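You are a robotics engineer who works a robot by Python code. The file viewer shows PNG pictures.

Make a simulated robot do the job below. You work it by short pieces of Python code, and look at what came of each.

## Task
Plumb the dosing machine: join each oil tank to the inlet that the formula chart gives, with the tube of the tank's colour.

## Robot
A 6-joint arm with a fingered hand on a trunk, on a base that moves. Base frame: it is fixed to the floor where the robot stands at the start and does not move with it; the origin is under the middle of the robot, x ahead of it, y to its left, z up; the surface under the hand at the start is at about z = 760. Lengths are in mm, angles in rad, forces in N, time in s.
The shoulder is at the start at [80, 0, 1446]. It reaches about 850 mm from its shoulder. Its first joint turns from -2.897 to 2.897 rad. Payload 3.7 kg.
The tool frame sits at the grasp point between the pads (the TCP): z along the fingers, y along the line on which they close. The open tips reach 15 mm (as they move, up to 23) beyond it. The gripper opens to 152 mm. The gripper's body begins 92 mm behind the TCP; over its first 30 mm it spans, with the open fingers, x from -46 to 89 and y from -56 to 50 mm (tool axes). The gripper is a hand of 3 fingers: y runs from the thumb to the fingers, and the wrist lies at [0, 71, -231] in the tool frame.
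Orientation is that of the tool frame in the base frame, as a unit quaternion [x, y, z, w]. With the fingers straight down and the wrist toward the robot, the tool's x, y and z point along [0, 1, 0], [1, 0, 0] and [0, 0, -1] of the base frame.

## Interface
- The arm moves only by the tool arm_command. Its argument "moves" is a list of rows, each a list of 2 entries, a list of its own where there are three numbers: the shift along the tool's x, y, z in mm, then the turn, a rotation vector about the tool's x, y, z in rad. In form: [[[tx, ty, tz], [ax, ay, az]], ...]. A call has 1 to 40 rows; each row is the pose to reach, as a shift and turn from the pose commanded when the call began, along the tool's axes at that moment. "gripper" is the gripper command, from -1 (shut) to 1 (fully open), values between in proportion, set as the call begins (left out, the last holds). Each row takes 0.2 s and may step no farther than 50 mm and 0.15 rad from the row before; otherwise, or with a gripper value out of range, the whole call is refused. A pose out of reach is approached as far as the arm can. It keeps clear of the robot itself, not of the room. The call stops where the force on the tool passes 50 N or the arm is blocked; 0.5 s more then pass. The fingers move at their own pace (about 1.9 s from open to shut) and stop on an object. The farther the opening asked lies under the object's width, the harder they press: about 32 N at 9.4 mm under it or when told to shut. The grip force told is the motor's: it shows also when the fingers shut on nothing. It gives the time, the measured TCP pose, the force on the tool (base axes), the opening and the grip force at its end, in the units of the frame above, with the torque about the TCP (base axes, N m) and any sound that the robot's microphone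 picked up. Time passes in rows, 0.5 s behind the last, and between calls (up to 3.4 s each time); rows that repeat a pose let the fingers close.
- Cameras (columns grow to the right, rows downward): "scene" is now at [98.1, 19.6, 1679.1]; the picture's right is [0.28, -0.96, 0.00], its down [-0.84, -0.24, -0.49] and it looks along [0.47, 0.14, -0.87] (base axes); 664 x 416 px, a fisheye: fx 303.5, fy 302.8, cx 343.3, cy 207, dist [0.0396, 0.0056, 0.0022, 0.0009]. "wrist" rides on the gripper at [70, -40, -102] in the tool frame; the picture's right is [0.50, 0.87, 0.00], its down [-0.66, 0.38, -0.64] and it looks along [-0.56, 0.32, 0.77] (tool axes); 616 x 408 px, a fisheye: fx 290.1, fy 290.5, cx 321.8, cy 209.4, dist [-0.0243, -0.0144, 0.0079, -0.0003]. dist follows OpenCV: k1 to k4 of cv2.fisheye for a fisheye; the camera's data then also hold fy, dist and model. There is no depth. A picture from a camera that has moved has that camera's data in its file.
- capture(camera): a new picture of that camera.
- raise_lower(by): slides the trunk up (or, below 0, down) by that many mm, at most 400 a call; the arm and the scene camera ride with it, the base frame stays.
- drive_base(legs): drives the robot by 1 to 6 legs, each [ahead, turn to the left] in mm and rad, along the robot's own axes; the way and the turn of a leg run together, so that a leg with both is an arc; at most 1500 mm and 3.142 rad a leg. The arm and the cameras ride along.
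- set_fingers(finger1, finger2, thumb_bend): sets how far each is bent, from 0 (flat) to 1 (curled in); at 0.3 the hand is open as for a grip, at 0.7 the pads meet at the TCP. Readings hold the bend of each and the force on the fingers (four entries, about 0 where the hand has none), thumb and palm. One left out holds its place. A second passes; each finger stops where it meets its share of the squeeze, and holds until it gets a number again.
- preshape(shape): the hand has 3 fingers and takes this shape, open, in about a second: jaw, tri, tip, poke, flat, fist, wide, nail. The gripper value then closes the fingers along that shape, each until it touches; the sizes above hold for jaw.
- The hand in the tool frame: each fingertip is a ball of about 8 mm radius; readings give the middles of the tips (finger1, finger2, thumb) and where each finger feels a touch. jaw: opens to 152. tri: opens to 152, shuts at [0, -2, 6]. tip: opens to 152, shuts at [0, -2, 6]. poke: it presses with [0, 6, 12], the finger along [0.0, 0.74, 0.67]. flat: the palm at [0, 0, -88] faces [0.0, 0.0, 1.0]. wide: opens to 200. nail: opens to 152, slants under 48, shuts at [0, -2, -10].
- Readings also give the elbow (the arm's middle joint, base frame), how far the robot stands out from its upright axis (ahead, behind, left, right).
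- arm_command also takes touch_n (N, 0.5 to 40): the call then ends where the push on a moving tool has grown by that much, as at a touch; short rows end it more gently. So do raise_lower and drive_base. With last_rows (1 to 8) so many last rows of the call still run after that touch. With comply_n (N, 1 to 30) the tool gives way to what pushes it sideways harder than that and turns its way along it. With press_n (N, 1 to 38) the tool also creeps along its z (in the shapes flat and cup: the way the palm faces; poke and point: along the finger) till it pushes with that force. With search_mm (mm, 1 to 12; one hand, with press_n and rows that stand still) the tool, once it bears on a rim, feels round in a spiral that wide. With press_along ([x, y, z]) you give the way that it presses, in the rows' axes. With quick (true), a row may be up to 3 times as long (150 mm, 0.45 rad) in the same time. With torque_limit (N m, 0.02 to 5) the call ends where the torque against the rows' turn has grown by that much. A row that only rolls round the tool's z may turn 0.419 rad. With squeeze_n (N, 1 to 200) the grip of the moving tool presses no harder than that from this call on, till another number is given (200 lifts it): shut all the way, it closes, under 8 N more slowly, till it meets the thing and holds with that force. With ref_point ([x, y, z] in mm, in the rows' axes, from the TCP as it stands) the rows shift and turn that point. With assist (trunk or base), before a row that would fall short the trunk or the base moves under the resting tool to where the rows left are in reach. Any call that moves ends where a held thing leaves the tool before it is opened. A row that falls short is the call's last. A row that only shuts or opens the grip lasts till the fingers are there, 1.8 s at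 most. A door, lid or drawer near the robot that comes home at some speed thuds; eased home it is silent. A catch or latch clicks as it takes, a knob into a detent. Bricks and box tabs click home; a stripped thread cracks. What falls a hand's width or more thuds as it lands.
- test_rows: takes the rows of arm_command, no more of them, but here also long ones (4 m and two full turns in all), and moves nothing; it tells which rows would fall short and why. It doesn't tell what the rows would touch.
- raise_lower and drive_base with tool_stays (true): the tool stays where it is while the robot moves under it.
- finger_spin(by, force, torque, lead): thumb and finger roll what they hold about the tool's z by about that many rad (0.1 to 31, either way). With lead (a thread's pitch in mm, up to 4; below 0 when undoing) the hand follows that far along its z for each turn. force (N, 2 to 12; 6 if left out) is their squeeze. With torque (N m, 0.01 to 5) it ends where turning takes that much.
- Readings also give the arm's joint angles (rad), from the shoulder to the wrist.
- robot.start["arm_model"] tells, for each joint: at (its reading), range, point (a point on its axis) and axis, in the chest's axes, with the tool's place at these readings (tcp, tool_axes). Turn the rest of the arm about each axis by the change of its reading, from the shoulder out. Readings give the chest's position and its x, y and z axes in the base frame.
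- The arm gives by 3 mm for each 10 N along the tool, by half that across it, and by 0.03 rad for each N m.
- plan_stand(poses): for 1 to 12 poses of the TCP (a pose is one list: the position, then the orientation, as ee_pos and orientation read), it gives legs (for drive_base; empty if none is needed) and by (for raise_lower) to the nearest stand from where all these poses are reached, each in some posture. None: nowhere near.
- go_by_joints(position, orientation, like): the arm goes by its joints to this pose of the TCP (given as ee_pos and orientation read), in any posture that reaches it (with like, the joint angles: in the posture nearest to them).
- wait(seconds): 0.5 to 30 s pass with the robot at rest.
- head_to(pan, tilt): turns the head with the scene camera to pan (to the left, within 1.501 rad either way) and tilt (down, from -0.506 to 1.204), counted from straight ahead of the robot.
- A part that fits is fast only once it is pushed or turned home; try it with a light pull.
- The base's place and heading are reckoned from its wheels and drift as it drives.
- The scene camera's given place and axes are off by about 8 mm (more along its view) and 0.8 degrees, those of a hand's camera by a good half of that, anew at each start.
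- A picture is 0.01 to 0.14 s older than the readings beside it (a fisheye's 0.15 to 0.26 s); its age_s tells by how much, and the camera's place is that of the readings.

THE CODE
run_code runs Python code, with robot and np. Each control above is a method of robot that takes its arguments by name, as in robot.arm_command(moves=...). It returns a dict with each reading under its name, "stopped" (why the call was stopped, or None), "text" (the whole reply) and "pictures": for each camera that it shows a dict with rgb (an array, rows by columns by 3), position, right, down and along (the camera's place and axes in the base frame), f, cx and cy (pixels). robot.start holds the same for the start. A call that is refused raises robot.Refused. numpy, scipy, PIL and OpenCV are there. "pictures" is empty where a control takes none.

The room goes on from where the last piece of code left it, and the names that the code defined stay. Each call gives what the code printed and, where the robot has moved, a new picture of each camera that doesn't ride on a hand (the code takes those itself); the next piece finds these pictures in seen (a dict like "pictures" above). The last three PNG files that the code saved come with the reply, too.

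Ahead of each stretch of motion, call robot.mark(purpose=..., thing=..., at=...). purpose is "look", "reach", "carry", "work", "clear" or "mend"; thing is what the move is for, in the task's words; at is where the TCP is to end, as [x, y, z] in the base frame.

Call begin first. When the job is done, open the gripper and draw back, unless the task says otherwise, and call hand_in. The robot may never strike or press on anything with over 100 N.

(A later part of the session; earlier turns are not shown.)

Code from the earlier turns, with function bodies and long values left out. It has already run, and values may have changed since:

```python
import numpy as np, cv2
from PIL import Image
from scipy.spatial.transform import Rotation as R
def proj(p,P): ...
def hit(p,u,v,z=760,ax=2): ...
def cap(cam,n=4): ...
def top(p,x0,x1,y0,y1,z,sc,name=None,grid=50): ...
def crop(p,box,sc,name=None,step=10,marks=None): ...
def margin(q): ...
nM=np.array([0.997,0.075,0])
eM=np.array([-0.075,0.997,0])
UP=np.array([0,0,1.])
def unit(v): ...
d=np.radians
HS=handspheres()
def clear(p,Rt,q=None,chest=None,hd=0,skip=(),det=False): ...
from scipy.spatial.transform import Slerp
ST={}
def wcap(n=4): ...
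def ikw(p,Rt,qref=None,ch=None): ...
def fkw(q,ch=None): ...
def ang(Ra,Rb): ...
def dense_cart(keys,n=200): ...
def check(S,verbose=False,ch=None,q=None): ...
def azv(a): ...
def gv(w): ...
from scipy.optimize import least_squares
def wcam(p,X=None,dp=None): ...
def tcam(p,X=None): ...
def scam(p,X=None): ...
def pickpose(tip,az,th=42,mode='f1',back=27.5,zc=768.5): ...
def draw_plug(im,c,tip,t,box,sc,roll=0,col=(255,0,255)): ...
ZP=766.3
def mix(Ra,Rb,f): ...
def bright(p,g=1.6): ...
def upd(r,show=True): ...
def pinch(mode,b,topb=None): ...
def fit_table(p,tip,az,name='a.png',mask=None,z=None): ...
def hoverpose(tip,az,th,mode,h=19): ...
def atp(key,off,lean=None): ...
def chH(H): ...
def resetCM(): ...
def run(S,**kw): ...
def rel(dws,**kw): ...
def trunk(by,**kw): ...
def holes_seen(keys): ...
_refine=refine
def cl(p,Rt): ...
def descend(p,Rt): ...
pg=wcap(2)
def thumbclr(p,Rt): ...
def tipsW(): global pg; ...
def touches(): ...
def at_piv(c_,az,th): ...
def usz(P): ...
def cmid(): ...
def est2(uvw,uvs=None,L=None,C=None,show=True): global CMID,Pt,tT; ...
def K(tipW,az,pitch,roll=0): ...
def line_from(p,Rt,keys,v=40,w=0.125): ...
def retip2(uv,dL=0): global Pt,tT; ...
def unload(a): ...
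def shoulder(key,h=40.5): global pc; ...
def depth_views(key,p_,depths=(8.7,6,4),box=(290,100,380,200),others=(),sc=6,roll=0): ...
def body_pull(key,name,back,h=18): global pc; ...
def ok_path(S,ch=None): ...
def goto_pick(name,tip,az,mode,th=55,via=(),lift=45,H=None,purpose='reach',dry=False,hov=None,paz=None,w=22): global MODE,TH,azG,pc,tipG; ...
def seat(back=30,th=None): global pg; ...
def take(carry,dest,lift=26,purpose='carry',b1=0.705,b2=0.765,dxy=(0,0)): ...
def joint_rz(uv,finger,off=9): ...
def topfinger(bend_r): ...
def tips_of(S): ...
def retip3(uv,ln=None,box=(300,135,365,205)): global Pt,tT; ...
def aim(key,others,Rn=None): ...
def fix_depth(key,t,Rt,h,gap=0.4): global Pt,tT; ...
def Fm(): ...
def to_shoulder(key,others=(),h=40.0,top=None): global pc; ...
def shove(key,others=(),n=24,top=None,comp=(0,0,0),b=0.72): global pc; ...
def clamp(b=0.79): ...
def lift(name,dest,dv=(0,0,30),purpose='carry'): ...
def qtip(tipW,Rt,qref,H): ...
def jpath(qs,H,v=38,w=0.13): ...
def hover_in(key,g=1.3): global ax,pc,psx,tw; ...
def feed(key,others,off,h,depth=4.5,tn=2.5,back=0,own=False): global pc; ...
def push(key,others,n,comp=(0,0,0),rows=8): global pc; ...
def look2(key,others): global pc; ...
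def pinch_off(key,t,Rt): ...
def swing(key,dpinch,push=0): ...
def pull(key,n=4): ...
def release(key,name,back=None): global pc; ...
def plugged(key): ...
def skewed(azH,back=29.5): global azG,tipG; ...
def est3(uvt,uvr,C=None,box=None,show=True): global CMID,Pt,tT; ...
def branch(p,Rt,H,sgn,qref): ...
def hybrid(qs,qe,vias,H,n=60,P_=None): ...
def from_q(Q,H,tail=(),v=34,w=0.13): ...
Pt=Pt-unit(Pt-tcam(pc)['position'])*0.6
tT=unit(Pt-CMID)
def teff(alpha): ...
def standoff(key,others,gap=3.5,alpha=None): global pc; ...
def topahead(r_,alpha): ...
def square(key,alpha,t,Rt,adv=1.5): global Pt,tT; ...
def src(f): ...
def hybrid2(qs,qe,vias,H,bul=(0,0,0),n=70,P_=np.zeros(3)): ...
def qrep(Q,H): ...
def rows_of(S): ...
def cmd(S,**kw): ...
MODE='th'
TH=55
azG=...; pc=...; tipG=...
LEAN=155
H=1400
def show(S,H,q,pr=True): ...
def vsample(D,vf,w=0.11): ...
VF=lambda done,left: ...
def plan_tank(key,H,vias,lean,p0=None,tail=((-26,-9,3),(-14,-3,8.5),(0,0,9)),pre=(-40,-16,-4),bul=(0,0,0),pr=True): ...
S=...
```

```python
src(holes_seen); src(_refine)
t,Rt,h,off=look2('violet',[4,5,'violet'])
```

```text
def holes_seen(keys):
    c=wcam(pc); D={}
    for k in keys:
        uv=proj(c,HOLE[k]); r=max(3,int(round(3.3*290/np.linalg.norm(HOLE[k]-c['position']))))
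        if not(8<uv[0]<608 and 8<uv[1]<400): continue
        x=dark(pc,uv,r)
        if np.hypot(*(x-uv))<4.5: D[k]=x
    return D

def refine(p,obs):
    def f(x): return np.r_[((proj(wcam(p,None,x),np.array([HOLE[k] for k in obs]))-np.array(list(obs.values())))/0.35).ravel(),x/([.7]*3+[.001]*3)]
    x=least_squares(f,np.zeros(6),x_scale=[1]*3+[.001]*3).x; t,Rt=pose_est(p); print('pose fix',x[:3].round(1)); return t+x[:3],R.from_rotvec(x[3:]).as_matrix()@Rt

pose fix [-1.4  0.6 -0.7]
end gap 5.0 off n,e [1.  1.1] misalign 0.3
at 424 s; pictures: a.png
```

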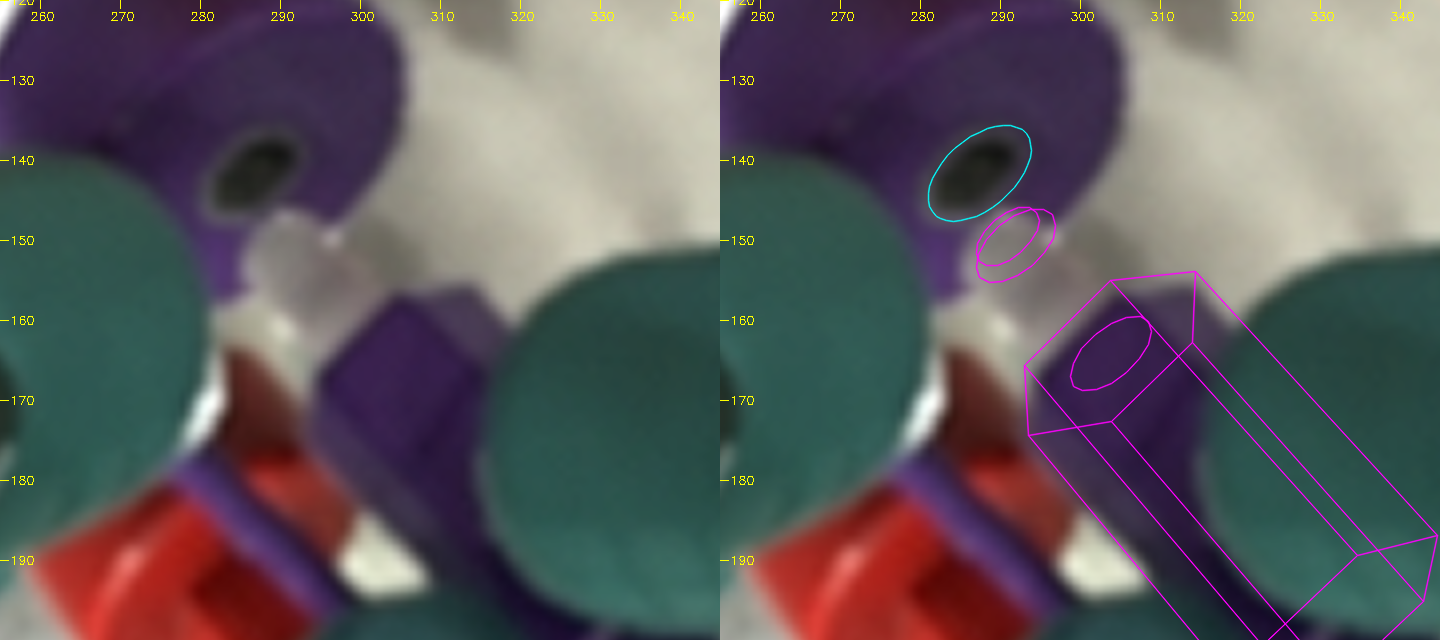

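```python
retip3((293.3,154.2),box=(275,130,335,190))
O=[4,5,'violet']
t,Rt,h,off=aim('violet',O)
robot.mark(purpose='work',thing='violet tube plug into the violet tank',at=(ST['p']-UP*17).round().tolist())
O=[4,5]
t,Rt,h,off=feed('violet',O,off,h)
```

```text
L 152.4 plane 151.6 tip [10.1 -0.9 29. ] alpha 44.1 side -2.3 ahead 27.9 was 28.0
pose fix [-1.4  0.6 -0.7]
end gap 5.2 off n,e [1.8 1.1] misalign 1.9
p[709.6, 18.2, 902.5] F[-0.1, 0.3, 1.5] ff[14.1, 14.0, 0.0] STOP in row 10: the force on the tool changed by as much as was ask
0 touch u,s,z [-3.2 -4.7  5.5] | 7.9 world [ 3.7 -6.7 -2. ]
1 touch u,s,z [-2.4  5.5  6.3] | 8.7 world [ 7.8  2.7 -2.9]
pose fix [-0.4  0.5 -0.2]
end gap -0.9 off n,e [ 0.2 -0.9] misalign 1.8
at 426 s; pictures: scene, a.png
```

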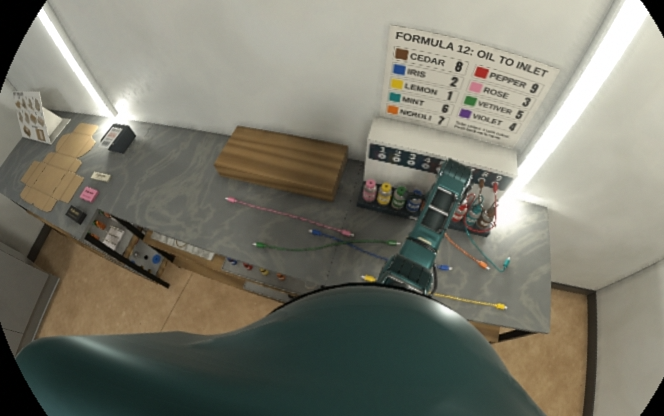

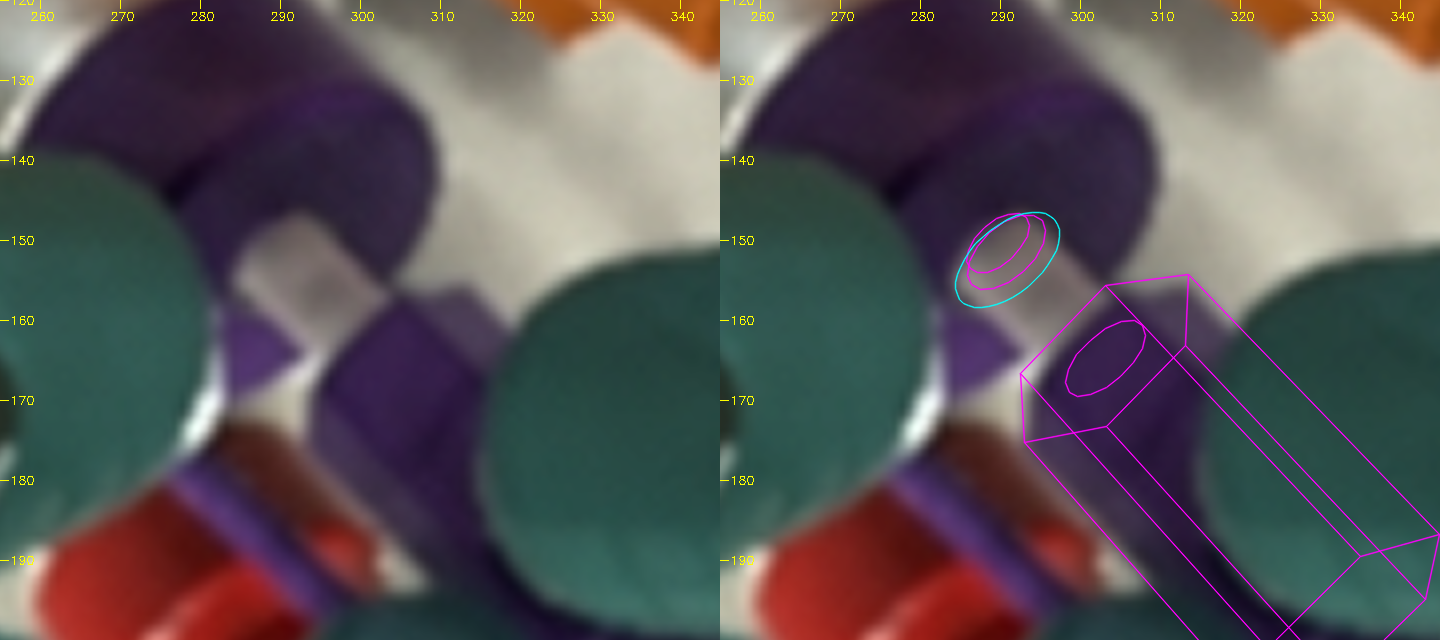

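```python
dd=unit(Pt-tcam(pc)['position']); print('LOS n,e,z',np.round([(Rt@dd)@nM,(Rt@dd)@eM,(Rt@dd)[2]],2))
off2=nM*0.4-eM*1.3
t,Rt,h,off=feed('violet',O,off2,0.0,depth=4.5,tn=3,back=0.8)
```

```text
LOS n,e,z [ 0.4  -0.74 -0.54]
p[709.8, 17.2, 901.4] F[0.3, 0.4, -0.3] ff[14.1, 14.1, 0.1] STOP in row 7: the force on the tool changed by as much as was aske
0 touch u,s,z [-3.1 -4.5  6. ] | 8.1 world [ 4.  -6.6 -2.4]
1 touch u,s,z [-2.5  6.   6.2] | 9.0 world [ 8.   3.1 -2.7]
pose fix [-0.6  0.9  0.2]
end gap -1.8 off n,e [-0.1  0.4] misalign 1.8
at 428 s; pictures: scene, a.png
```

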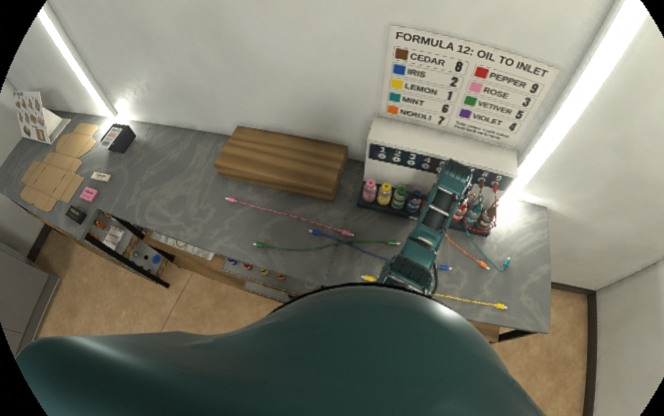

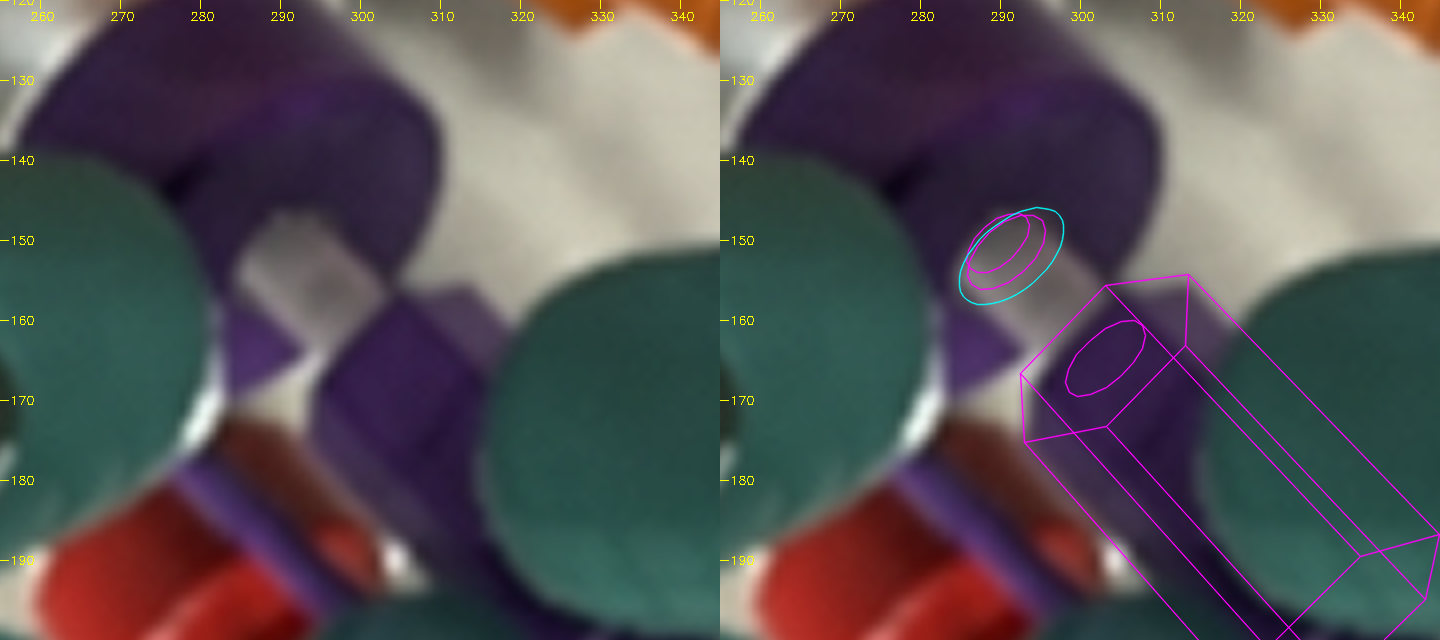

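```python
r=push('violet',O,9,comp=-nM*1.1+eM*0.4)
```

```text
p[709.6, 16.2, 895.0] F[1.0, -0.4, 6.4] ff[14.2, 14.7, 0.1]
0 touch u,s,z [-3.6 -5.3  5.7] | 8.6 world [ 3.9 -7.4 -1.8]
1 touch u,s,z [-2.2  5.   5.8] | 8.0 world [ 7.1  2.4 -2.6]
moved n,e,z [-0.3 -1.  -6.4] F [ 1.  -0.5  6.4]
pose fix [0.6 0.8 0.8]
end gap -8.5 off n,e [-0.7  0.7] misalign 1.3
at 430 s; pictures: scene, a.png
```

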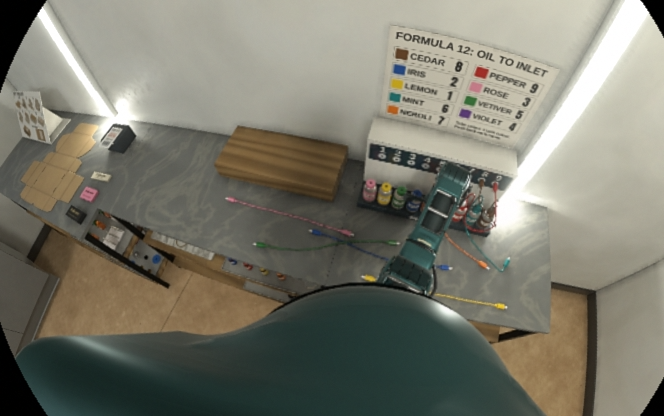

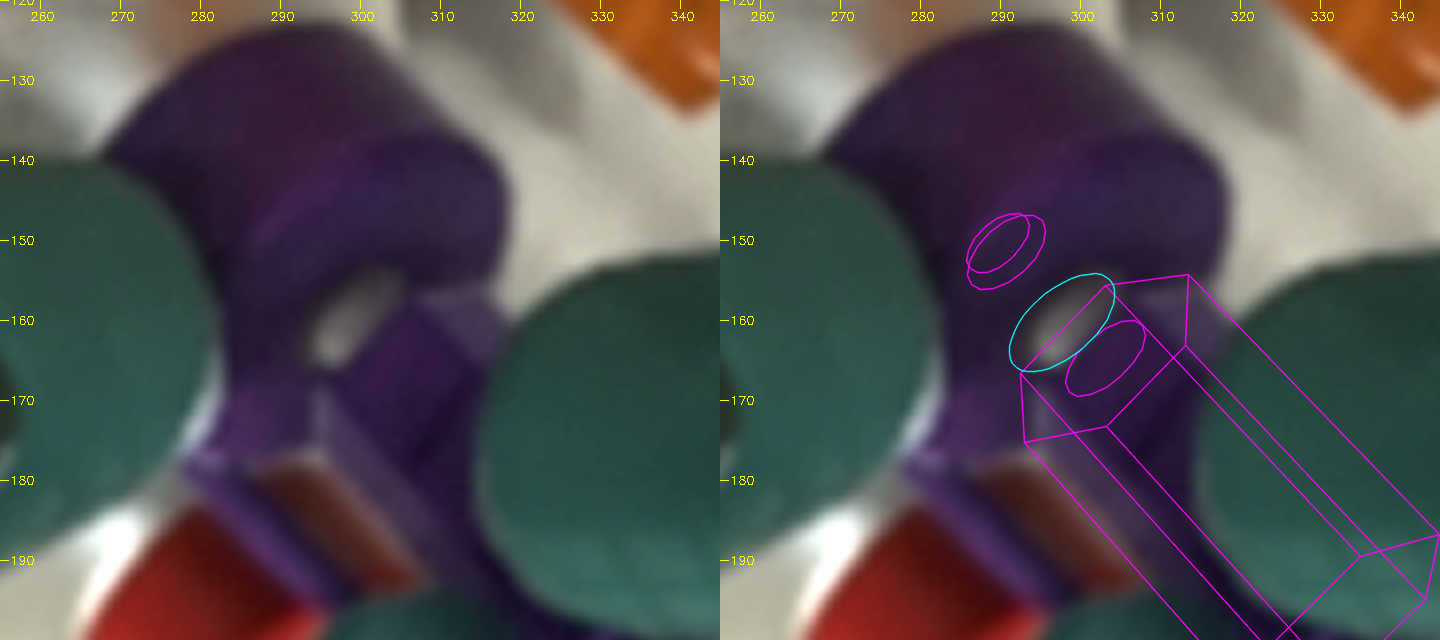

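```python
pinch(MODE,0.83)
r=push('violet',O,17,comp=-nM*1.4+eM*0.6)
```

```text
p[710.2, 17.7, 894.5] F[0.5, 0.2, 6.7] ff[15.6, 15.9, 0.0]
p[709.8, 18.9, 889.7] F[-0.9, -0.1, 16.3] ff[16.7, 17.6, 0.0] HEARD snap
0 touch u,s,z [-3.7 -3.3  5. ] | 7.0 world [ 4.3 -5.5 -1.1]
1 touch u,s,z [-3.1  5.8  5.5] | 8.6 world [ 7.9  2.9 -1.7]
moved n,e,z [-0.3  1.2 -4.8] F [-0.9 -0.  16.3]
pose fix [ 0.1  0.9 -0.6]
end gap -15.9 off n,e [-0.2 -0.5] misalign 0.8
at 433 s; pictures: scene, a.png
```

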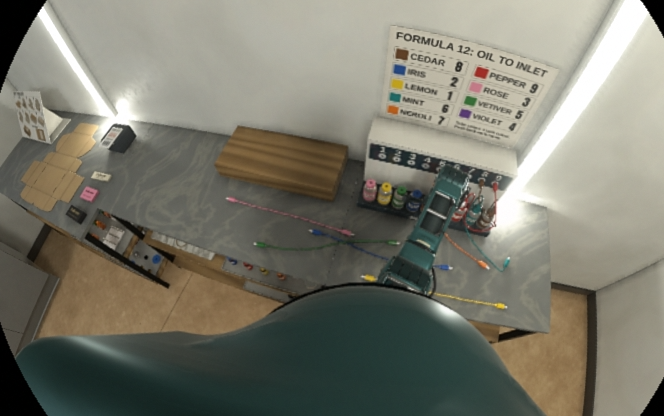

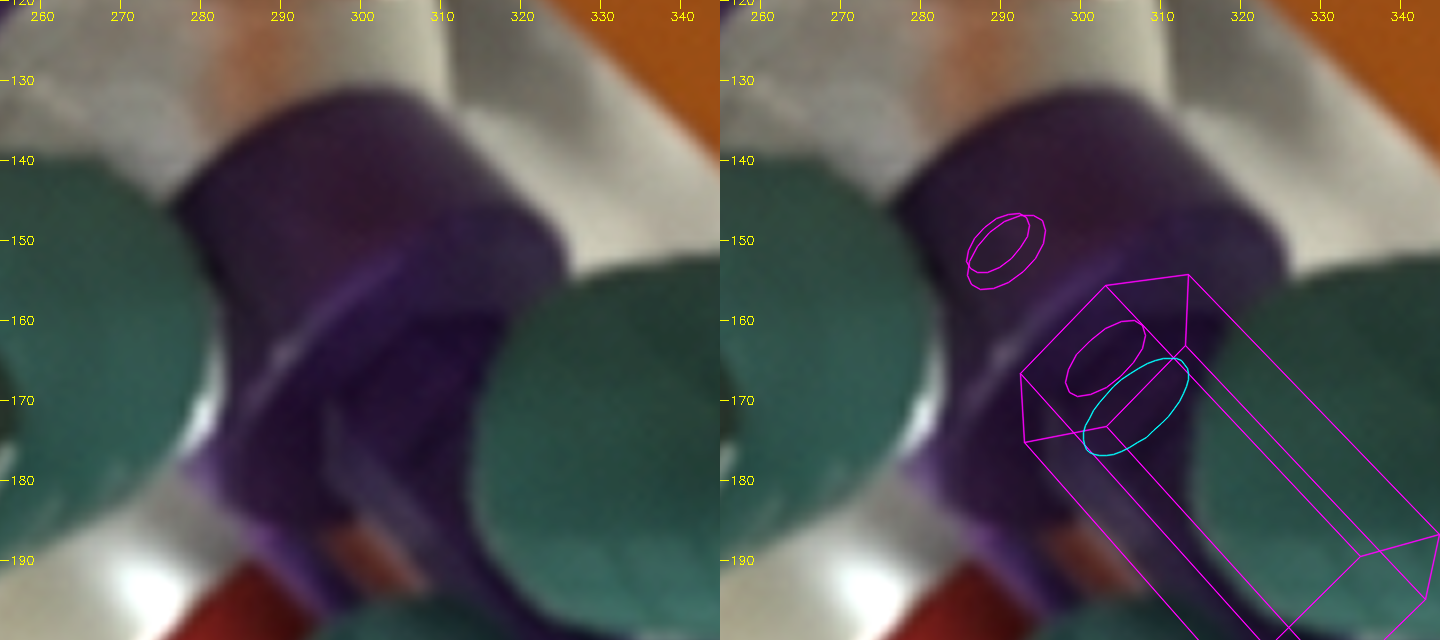

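```python
ok=pull('violet')
if ok:
    release('violet','violet tube',back=-nM*55+eM*10+UP*55)
    Image.fromarray(cv2.resize(bright(pc,1.3)['rgb'],None,fx=1.8,fy=1.8,interpolation=cv2.INTER_CUBIC)).save('b.png')
```

```text
p[710.6, 17.4, 890.5] F[-2.6, 1.2, -5.4] ff[14.9, 15.2, 0.0]
pull moved 0.8 F along 5.4
p[711.4, 16.8, 892.2] F[-0.6, -0.3, 0.7] ff[0.1, 0.1, 0.0]
rows 5 margin 0.06 clear 3.0 dq 0.12 q end [ 0.255  0.342  0.     1.652  0.013 -1.946  0.231]
p[652.3, 22.1, 946.8] F[-0.2, 0.0, 0.5] ff[0.0, 0.1, 0.0]
at 437 s; pictures: scene, a.png, b.png
```

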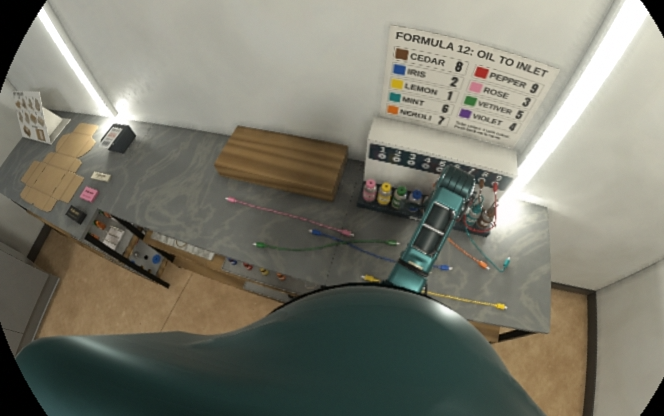

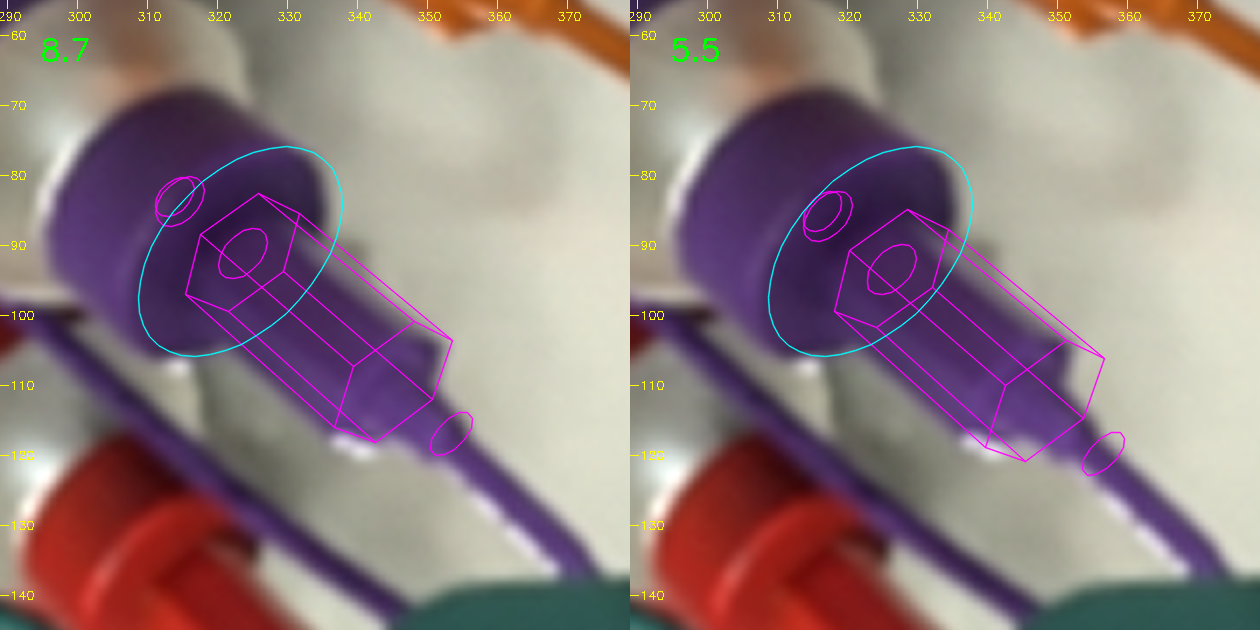

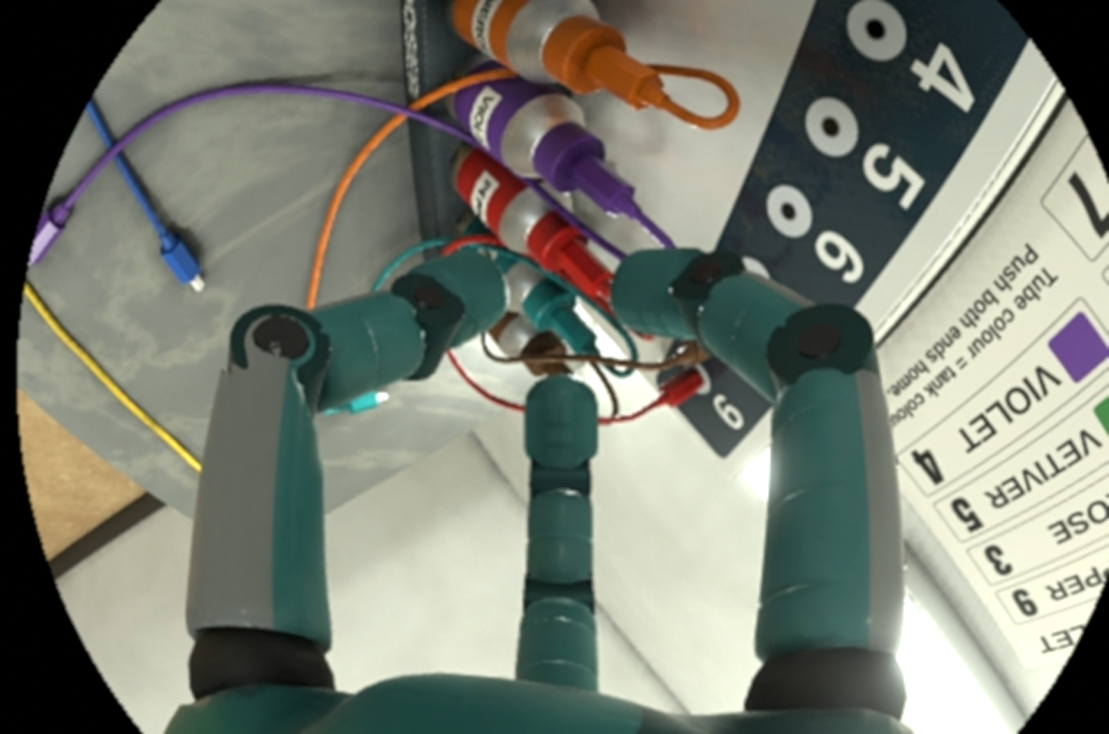

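```python
psx=cap('scene',10); top(scam(psx),440,760,-330,60,767,3,'a.png')
c=wcam(pc); print(hit(c,38/1.8,250/1.8,ZP),hit(c,65/1.8,208/1.8,ZP), hit(c,198/1.8,286/1.8,ZP))
```

```text
[483.665   5.684 766.454] [507.53   17.452 766.454] [556.676 -65.555 766.454]
at 437 s; pictures: a.png
```

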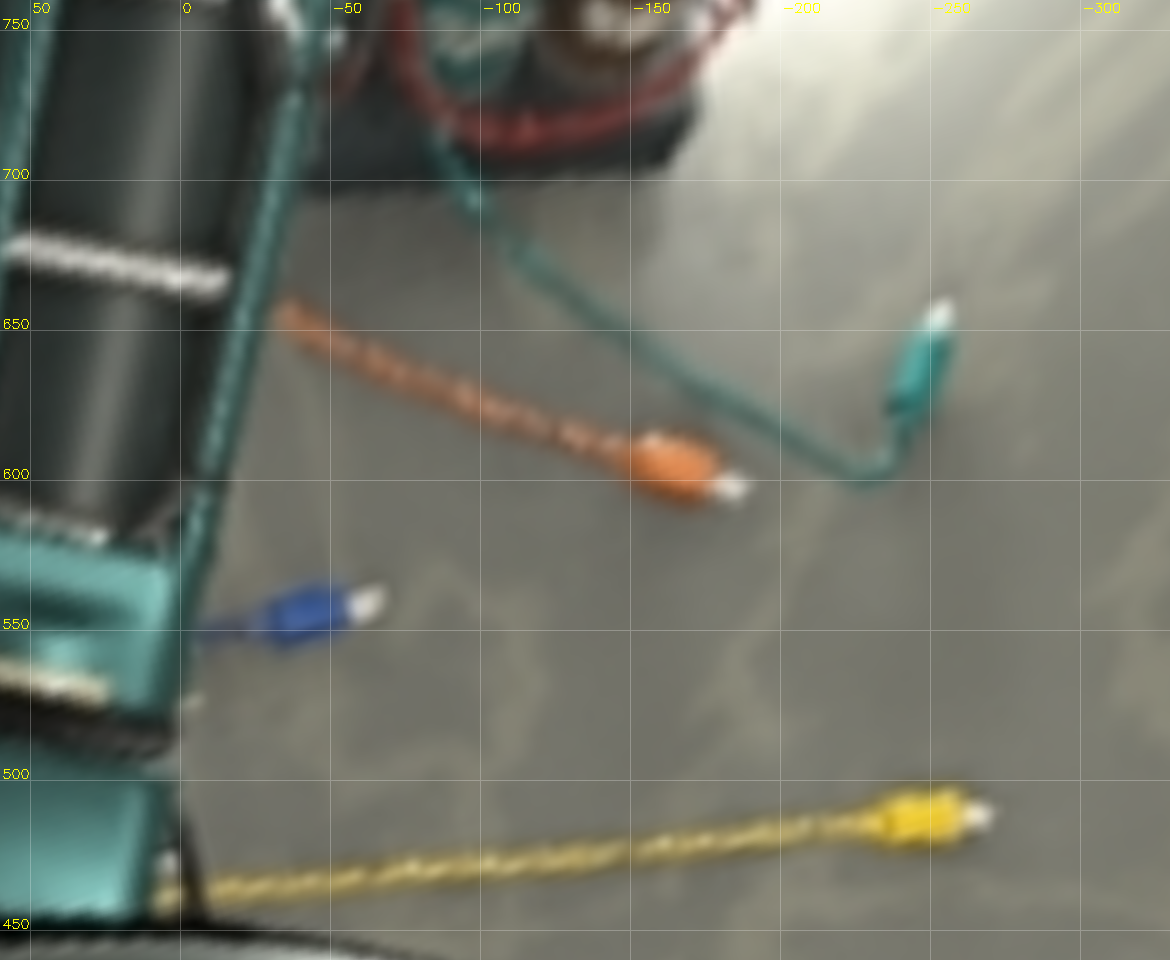

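```python
tipO=np.array([598,-183.5,ZP]); azO=-105
for mode in ('th','f1'):
  for az in (-105,-100,-95):
    pk,Rh=pickpose(tipO,az,55,mode,30,769.8); out=[]
    for Ht in (1100,1150,1200,1250,1300):
        q=branch(pk,Rh,Ht,-1,None); out.append(None if q is None else (Ht,round(margin(q),2),round(q[3],2),round(clear(pk,Rh,q,chH(Ht),ST['hd']))))
    print(mode,az,cl(pk,Rh),out, branch(pk,Rh,1150,-1,None))
```

```text
th -105 {'tanks': (-18.2, 43), 'caps': (-12.2, 43), 'p_orange': (-4.3, 43)} [(1100, np.float64(0.32), np.float64(1.04), -18), (1150, np.float64(0.3), np.float64(0.8), -18), None, None, None] [ 0.202  0.696  0.     0.8   -1.649 -1.704 -1.507]
th -100 {'tanks': (3.4, 43), 'table': (7.5, 0), 'caps': (9.4, 43)} [(1100, np.float64(0.41), np.float64(1.19), 3), (1150, np.float64(0.39), np.float64(1.0), 3), (1200, np.float64(0.37), np.float64(0.69), 3), None, None] [ 0.198  0.591  0.     0.999 -1.659 -1.613 -1.594]
th -95 {'table': (7.5, 0), 'tanks': (25.5, 43), 'caps': (31.5, 43)} [(1100, np.float64(0.5), np.float64(1.33), 6), (1150, np.float64(0.49), np.float64(1.16), 7), (1200, np.float64(0.47), np.float64(0.91), 7), (1250, np.float64(0.37), np.float64(0.41), 7), None] [ 0.198  0.503  0.     1.156 -1.654 -1.52  -1.655]
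f1 -105 {'table': (7.5, 10), 'caps': (9.7, 39), 'tanks': (12.2, 39)} [(1100, np.float64(0.49), np.float64(1.64), 7), (1150, np.float64(0.64), np.float64(1.54), 7), (1200, np.float64(0.65), np.float64(1.4), 7), (1250, np.float64(0.55), np.float64(1.23), 7), (1300, np.float64(0.41), np.float64(0.98), 7)] [ 0.322  0.475  0.     1.538 -0.474 -1.37   2.266]
f1 -100 {'table': (7.5, 10), 'caps': (15.7, 39), 'tanks': (16.9, 39)} [(1100, np.float64(0.5), np.float64(1.72), 7), (1150, np.float64(0.64), np.float64(1.62), 7), (1200, np.float64(0.76), np.float64(1.49), 7), (1250, np.float64(0.68), np.float64(1.32), 7), (1300, np.float64(0.56), np.float64(1.1), 7)] [ 0.336  0.427  0.     1.621 -0.408 -1.363  2.167]
f1 -95 {'table': (7.5, 10), 'tanks': (22.4, 39), 'caps': (22.4, 39)} [(1100, np.float64(0.49), np.float64(1.8), 7), (1150, np.float64(0.65), np.float64(1.7), 7), (1200, np.float64(0.81), np.float64(1.57), 7), (1250, np.float64(0.8), np.float64(1.4), 7), (1300, np.float64(0.7), np.float64(1.19), 7)] [ 0.355  0.382  0.     1.696 -0.337 -1.357  2.067]
at 437 s; pictures: none, as the robot has not moved
```

```python
def skewtip(tip,az,azH,back=29): return tip-azv(az)*back+azv(azH)*back
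tipS=skewtip(tipO,azO,-95)
pk,Rh=pickpose(tipS,-95,55,'th',30,769.8); C=HS[:,:3]@Rh.T+pk; print(np.c_[C,HS[:,3]][36:].round())
goto_pick('orange tube',tipS,-95,'th',55,H=1200,via=[(np.array([600,-50,990.]),mix(ST['R'],Rh,0.45))],dry=True)
```

```text
[[613. -71. 887.  12.]
 [594. -67. 883.  12.]
 [581. -58. 871.  12.]
 [542. -83. 876.  20.]
 [555. -67. 880.  20.]
 [617. -19. 865.  42.]
 [621.  27. 861.  42.]
 [626.  74. 856.  50.]]
trunk drop 199 margin 0.45 hover {'table': (26.5, 0), 'tanks': (33.8, 43), 'caps': (37.4, 43)} pick {'table': (7.5, 0), 'tanks': (20.6, 43), 'caps': (26.6, 43)}
joint path
rows 20 margin -0.23 clear 62.9 dq 0.14 q end [ 0.173  0.483  0.     1.073 -1.658 -1.554 -1.555]
0 [652.  18. 950.] [ 0.256  0.348  0.     1.658 -0.03  -1.981  0.171] 0.03 63
1 [650.  10. 955.] [ 0.251  0.379  0.     1.638 -0.121 -2.035  0.051] -0.03 68
2 [648.   1. 961.] [ 0.246  0.411  0.     1.616 -0.219 -2.085 -0.076] -0.08 73
3 [644.  -7. 968.] [ 0.241  0.444  0.     1.592 -0.322 -2.129 -0.209] -0.12 79
4 [640. -16. 975.] [ 0.235  0.476  0.     1.565 -0.431 -2.166 -0.347] -0.16 86
5 [634. -24. 981.] [ 0.229  0.505  0.     1.535 -0.544 -2.196 -0.487] -0.19 94
6 [626. -33. 987.] [ 0.223  0.529  0.     1.502 -0.659 -2.217 -0.624] -0.21 104
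7 [615. -41. 990.] [ 0.217  0.546  0.     1.466 -0.775 -2.229 -0.754] -0.22 114
8 [601. -49. 990.] [ 0.212  0.553  0.     1.429 -0.886 -2.233 -0.872] -0.23 127
9 [587. -58. 989.] [ 0.206  0.553  0.     1.391 -0.994 -2.223 -0.98 ] -0.22 136
10 [577. -68. 990.] [ 0.201  0.552  0.     1.352 -1.096 -2.19  -1.081] -0.18 141
11 [571. -79. 992.] [ 0.196  0.55   0.     1.314 -1.19  -2.14  -1.172] -0.13 145
12 [567. -91. 995.] [ 0.192  0.547  0.     1.277 -1.274 -2.079 -1.251] -0.07 147
13 [ 567. -102.  998.] [ 0.188  0.542  0.     1.243 -1.349 -2.009 -1.319] -0.0 147
14 [ 568. -112. 1001.] [ 0.185  0.535  0.     1.21  -1.417 -1.933 -1.378] 0.07 143
15 [ 571. -121. 1003.] [ 0.182  0.526  0.     1.178 -1.479 -1.853 -1.429] 0.15 139
16 [ 576. -129. 1005.] [ 0.179  0.516  0.     1.147 -1.535 -1.771 -1.473] 0.24 133
17 [ 582. -135. 1004.] [ 0.176  0.504  0.     1.117 -1.587 -1.685 -1.51 ] 0.32 125
18 [ 590. -140. 1002.] [ 0.174  0.49   0.     1.088 -1.635 -1.598 -1.541] 0.41 116
19 [ 594. -142. 1000.] [ 0.173  0.483  0.     1.073 -1.658 -1.554 -1.555] 0.45 110
rows 20 margin -0.23 clear 62.9 dq 0.14 q end [ 0.173  0.483  0.     1.073 -1.658 -1.554 -1.555]
at 437 s; pictures: none, as the robot has not moved
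```

```python
def reach(name,tip,az,mode,H,vias,bul=(0,0,0),paz=None,ptip=None,dry=False,hov=None,w=22,up=45,split=None,wrapq=None,purpose='reach'):
    global tipG,azG,TH,MODE,pc
    ph,Rh=hoverpose(tip,az,55,mode); pk=pickpose(tip,az,55,mode,30,769.8)[0]
    if hov is not None: ph=pk+hov
    H0=ST['ch'][2]; D=H0-H; low=D<up-10
    qe=branch(ph+[0,0,up if low else D],Rh,H0,-1,None)
    if wrapq is not None: qe=qe+np.array(wrapq)
    Q=hybrid2(ST['q'].copy(),qe,vias,H0,bul,n=100); print('turn,margin,clear',qrep(Q,H0),'pick',cl(pk,Rh),'drop',round(D))
    tail=[(ph+[0,0,D],Rh)] if low else ()
    parts=[from_q(Q,H0,tail,v=40,w=0.13)] if not split else [from_q(Q[:split+1],H0,(),v=42,w=0.135),from_q(Q[split:],H0,tail,v=42,w=0.13)]
    ok=check(sum(parts,[]),dry)
    if dry or not ok: return
    TH=55; MODE=mode; robot.mark(purpose=purpose,thing=name,at=pk.round().tolist()); resetCM()
    for i,S in enumerate(parts):
        r=run(S,**({'gripper':gv(w)} if i==0 else {}))
        if r['stopped']: return
    if D>5: upd(robot.raise_lower(by=-float(D))); resetCM()
    pc=wcap(); tipG,azG=fit_table(pc,tip if ptip is None else ptip,az if paz is None else paz)
reach('orange tube',tipS,-95,'th',1200,[(615,-50,975)],paz=azO,ptip=tipO)
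```

```text
turn,margin,clear (np.float64(2.63), np.float64(0.05), np.float64(61.0)) pick {'table': (7.5, 0), 'tanks': (20.6, 43), 'caps': (26.6, 43)} drop 199
rows 22 margin 0.07 clear 64.6 dq 0.11 q end [ 0.173  0.483  0.     1.073 -1.658 -1.554 -1.555]
p[596.1, -141.2, 1000.7] F[0.1, -0.8, -0.1] ff[0.1, 0.0, 0.0]
p[596.5, -142.2, 802.3] F[-0.1, -0.5, 0.2] ff[0.0, 0.0, 0.0]
plug [ 599.3 -186.4  766.5] az -103.4 moved [ 1.3 -2.9]
at 445 s; pictures: scene, a.png
```

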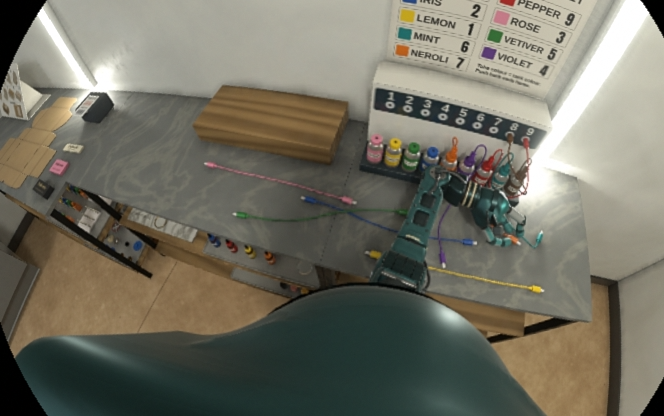

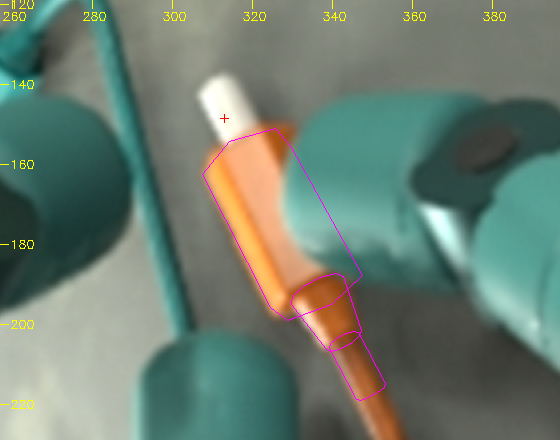

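```python
psx=cap('scene',8); u,v=proj(scam(psx),tipG).round()
box=np.array((285,125,365,215)); c=wcam(pc)
im=crop(bright(pc,0.9),box,8); im2=draw_plug(im.copy(),c,tipG,azv(azG),box,8)
Image.fromarray(np.hstack([im,im2])).save('a.png')
crop(psx,(u-22,v-16,u+14,v+14),24,'b.png',5,marks=[proj(scam(psx),tipG),proj(scam(psx),tipG-41.5*azv(azG))])
```

```text
at 445 s; pictures: a.png, b.png
```

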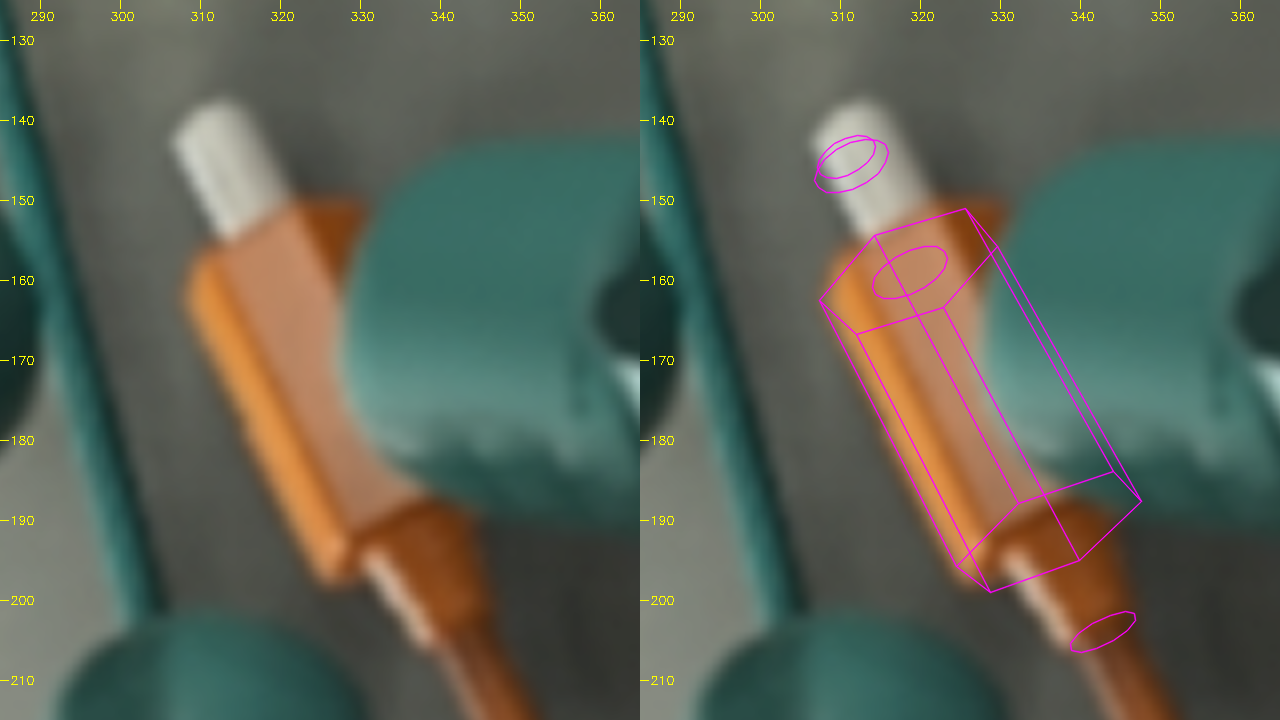

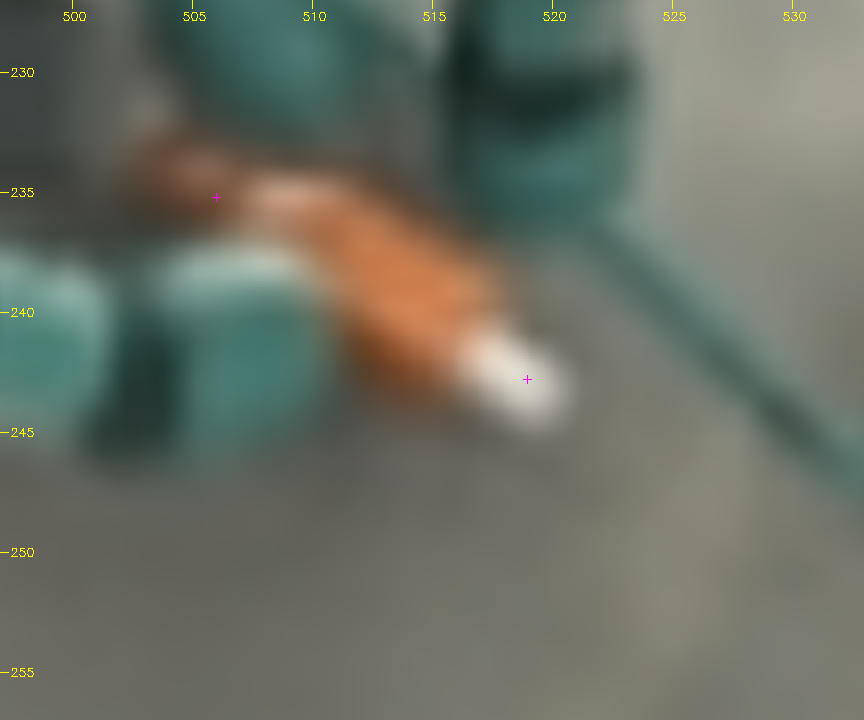

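```python
def fit3(uvt,uvr,uvs=None,x0=None):
    c=wcam(pc); s=scam(psx)
    def m(x):
        t=azv(x[3])*np.cos(d(x[4]))-UP*np.sin(d(x[4])); return x[:3],t
    def f(x):
        P,t=m(x); r=np.r_[(proj(c,P)-uvt)/0.5,(proj(c,P-41.5*t)-uvr)/0.7]
        low=min((P-8.7*t)[2],(P-33*t)[2])
        r=np.r_[r,(low-766.8)/0.7]
        if uvs is not None: r=np.r_[r,(proj(s,P)-uvs)/0.6]
        return np.r_[r,x[4]/15]
    x=least_squares(f,np.r_[tipG,azG,0] if x0 is None else x0).x; print(x.round(1),f(x).round(1)); return x
x=fit3((312.8,143.7),(342.3,204),(518.7,242.6))
x=fit3((312.8,143.7),(342.3,204),(518.7,242.6),np.r_[tipG,azG,8])
x=fit3((312.8,143.7),(342.3,204),(518.7,242.6),np.r_[tipG,azG,-8])
t_=azv(x[3])*np.cos(d(x[4]))-UP*np.sin(d(x[4]))
Image.fromarray(np.hstack([draw_plug(im.copy(),c,x[:3],t_,box,8,rl) for rl in (0,30)])).save('a.png')
```

```text
[ 595.4 -185.3  769.7 -109.8   -4.9] [-0.1  0.2  0.1  0.1  0.1  0.6  1.5 -0.3]
[ 595.4 -185.3  769.7 -109.8   -4.9] [-0.1  0.2  0.1  0.1  0.1  0.6  1.5 -0.3]
[ 595.4 -185.3  769.7 -109.8   -4.9] [-0.1  0.2  0.1  0.1  0.1  0.6  1.5 -0.3]
at 445 s; pictures: a.png
```

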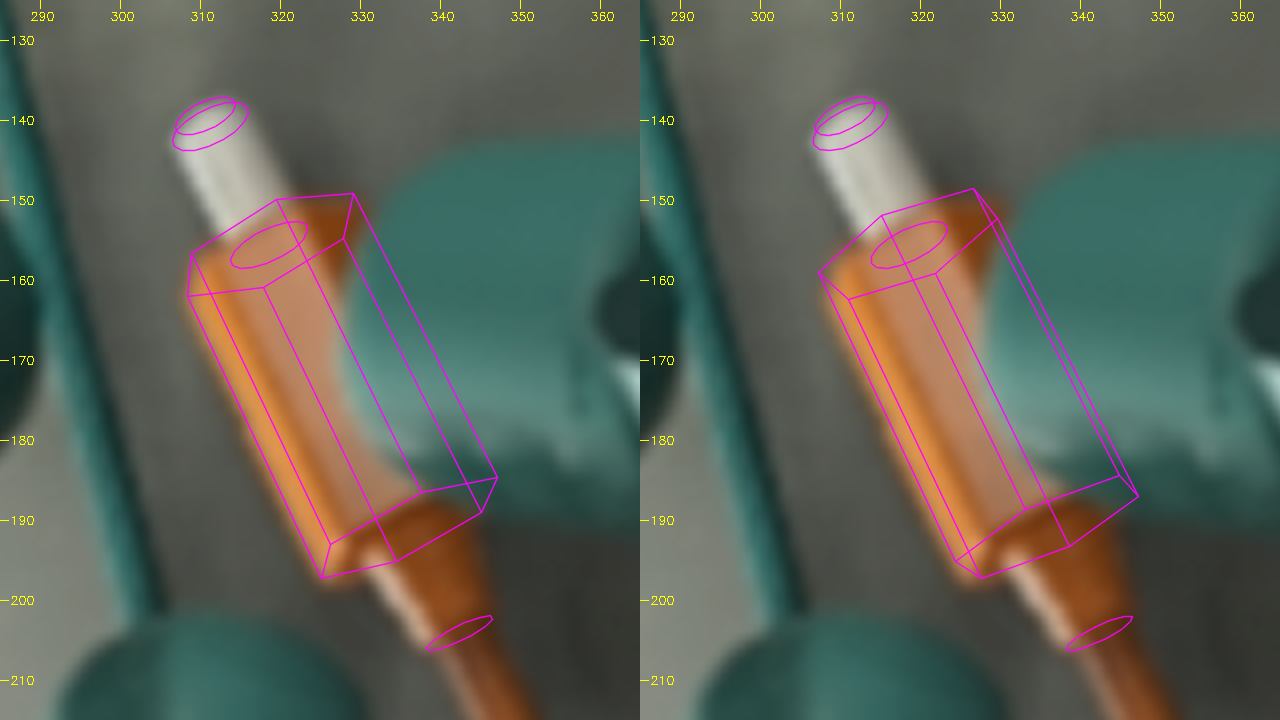

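```python
azG=-106.5; tipG=np.array([605.6,-158.1,ZP])+29*azv(azG)
skewed(-96.5)
W=seat(back=29.5)
Image.fromarray(crop(bright(pg,1.0),(240,110,400,250),5)).save('a.png')
```

```text
{'table': (7.7, 0), 'tanks': (15.2, 43), 'caps': (21.2, 43)}
p[603.4, -158.3, 779.6] F[0.3, -0.2, 2.3] ff[0.1, 2.4, 0.0]
down err [-2.   0.7 -2.3]
1 touch u,s,z [-6.9 -1.5  4.3] | 8.3 world [ 1.5  0.2 -8.1]
tipsW [[588.9, -156.1, 769.5], [621.0, -159.9, 768.3]] dist 32.3
in plug frame [[29.1, -16.7, 3.1], [29.0, 15.6, 1.8]]
at 449 s; pictures: scene, a.png
```

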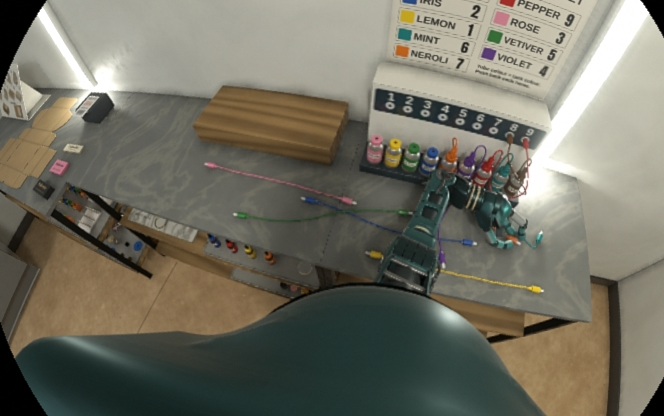

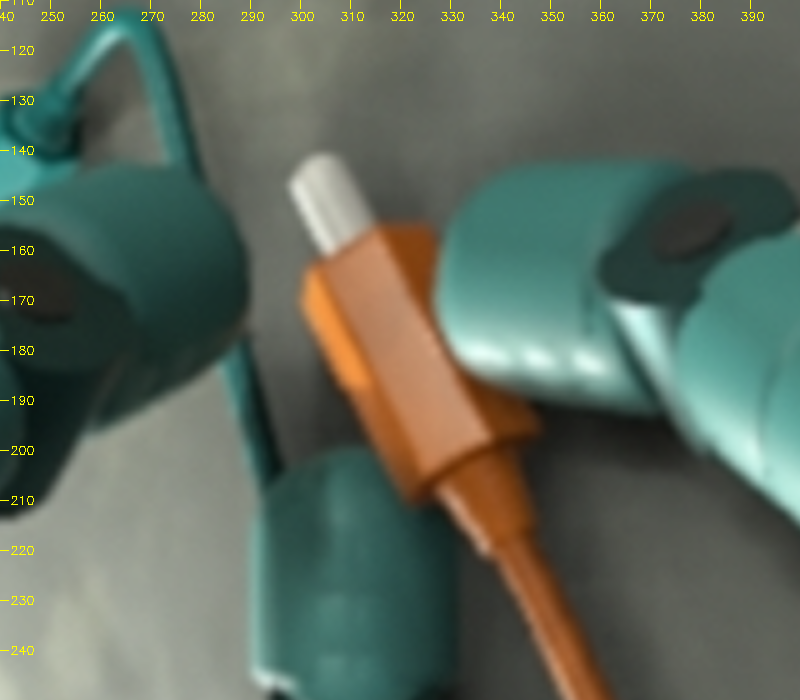

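```python
rel([(0,0,1.4)])
clamp()
```

```text
p[604.9, -158.4, 782.7] F[0.1, -0.3, -1.1] ff[0.0, 0.1, 0.1]
p[605.0, -158.4, 782.6] F[1.0, -0.1, -0.8] ff[13.6, 13.6, 0.1]
0 touch u,s,z [-3.  -3.7  7.2] | 8.6 world [ 3.2 -4.6 -6.6]
1 touch u,s,z [-2.2  4.7  5.8] | 7.8 world [-5.1 -2.9 -5.1]
tipsW [[595.6, -156.9, 776.1], [616.0, -158.9, 775.3]] dist 20.5
[[9.7, 5.7, 3.5], [-10.8, 6.4, 3.6], [0.5, -23.0, 5.9]] [0.69, 0.69, 0.63]
at 451 s; pictures: scene, a.png
```

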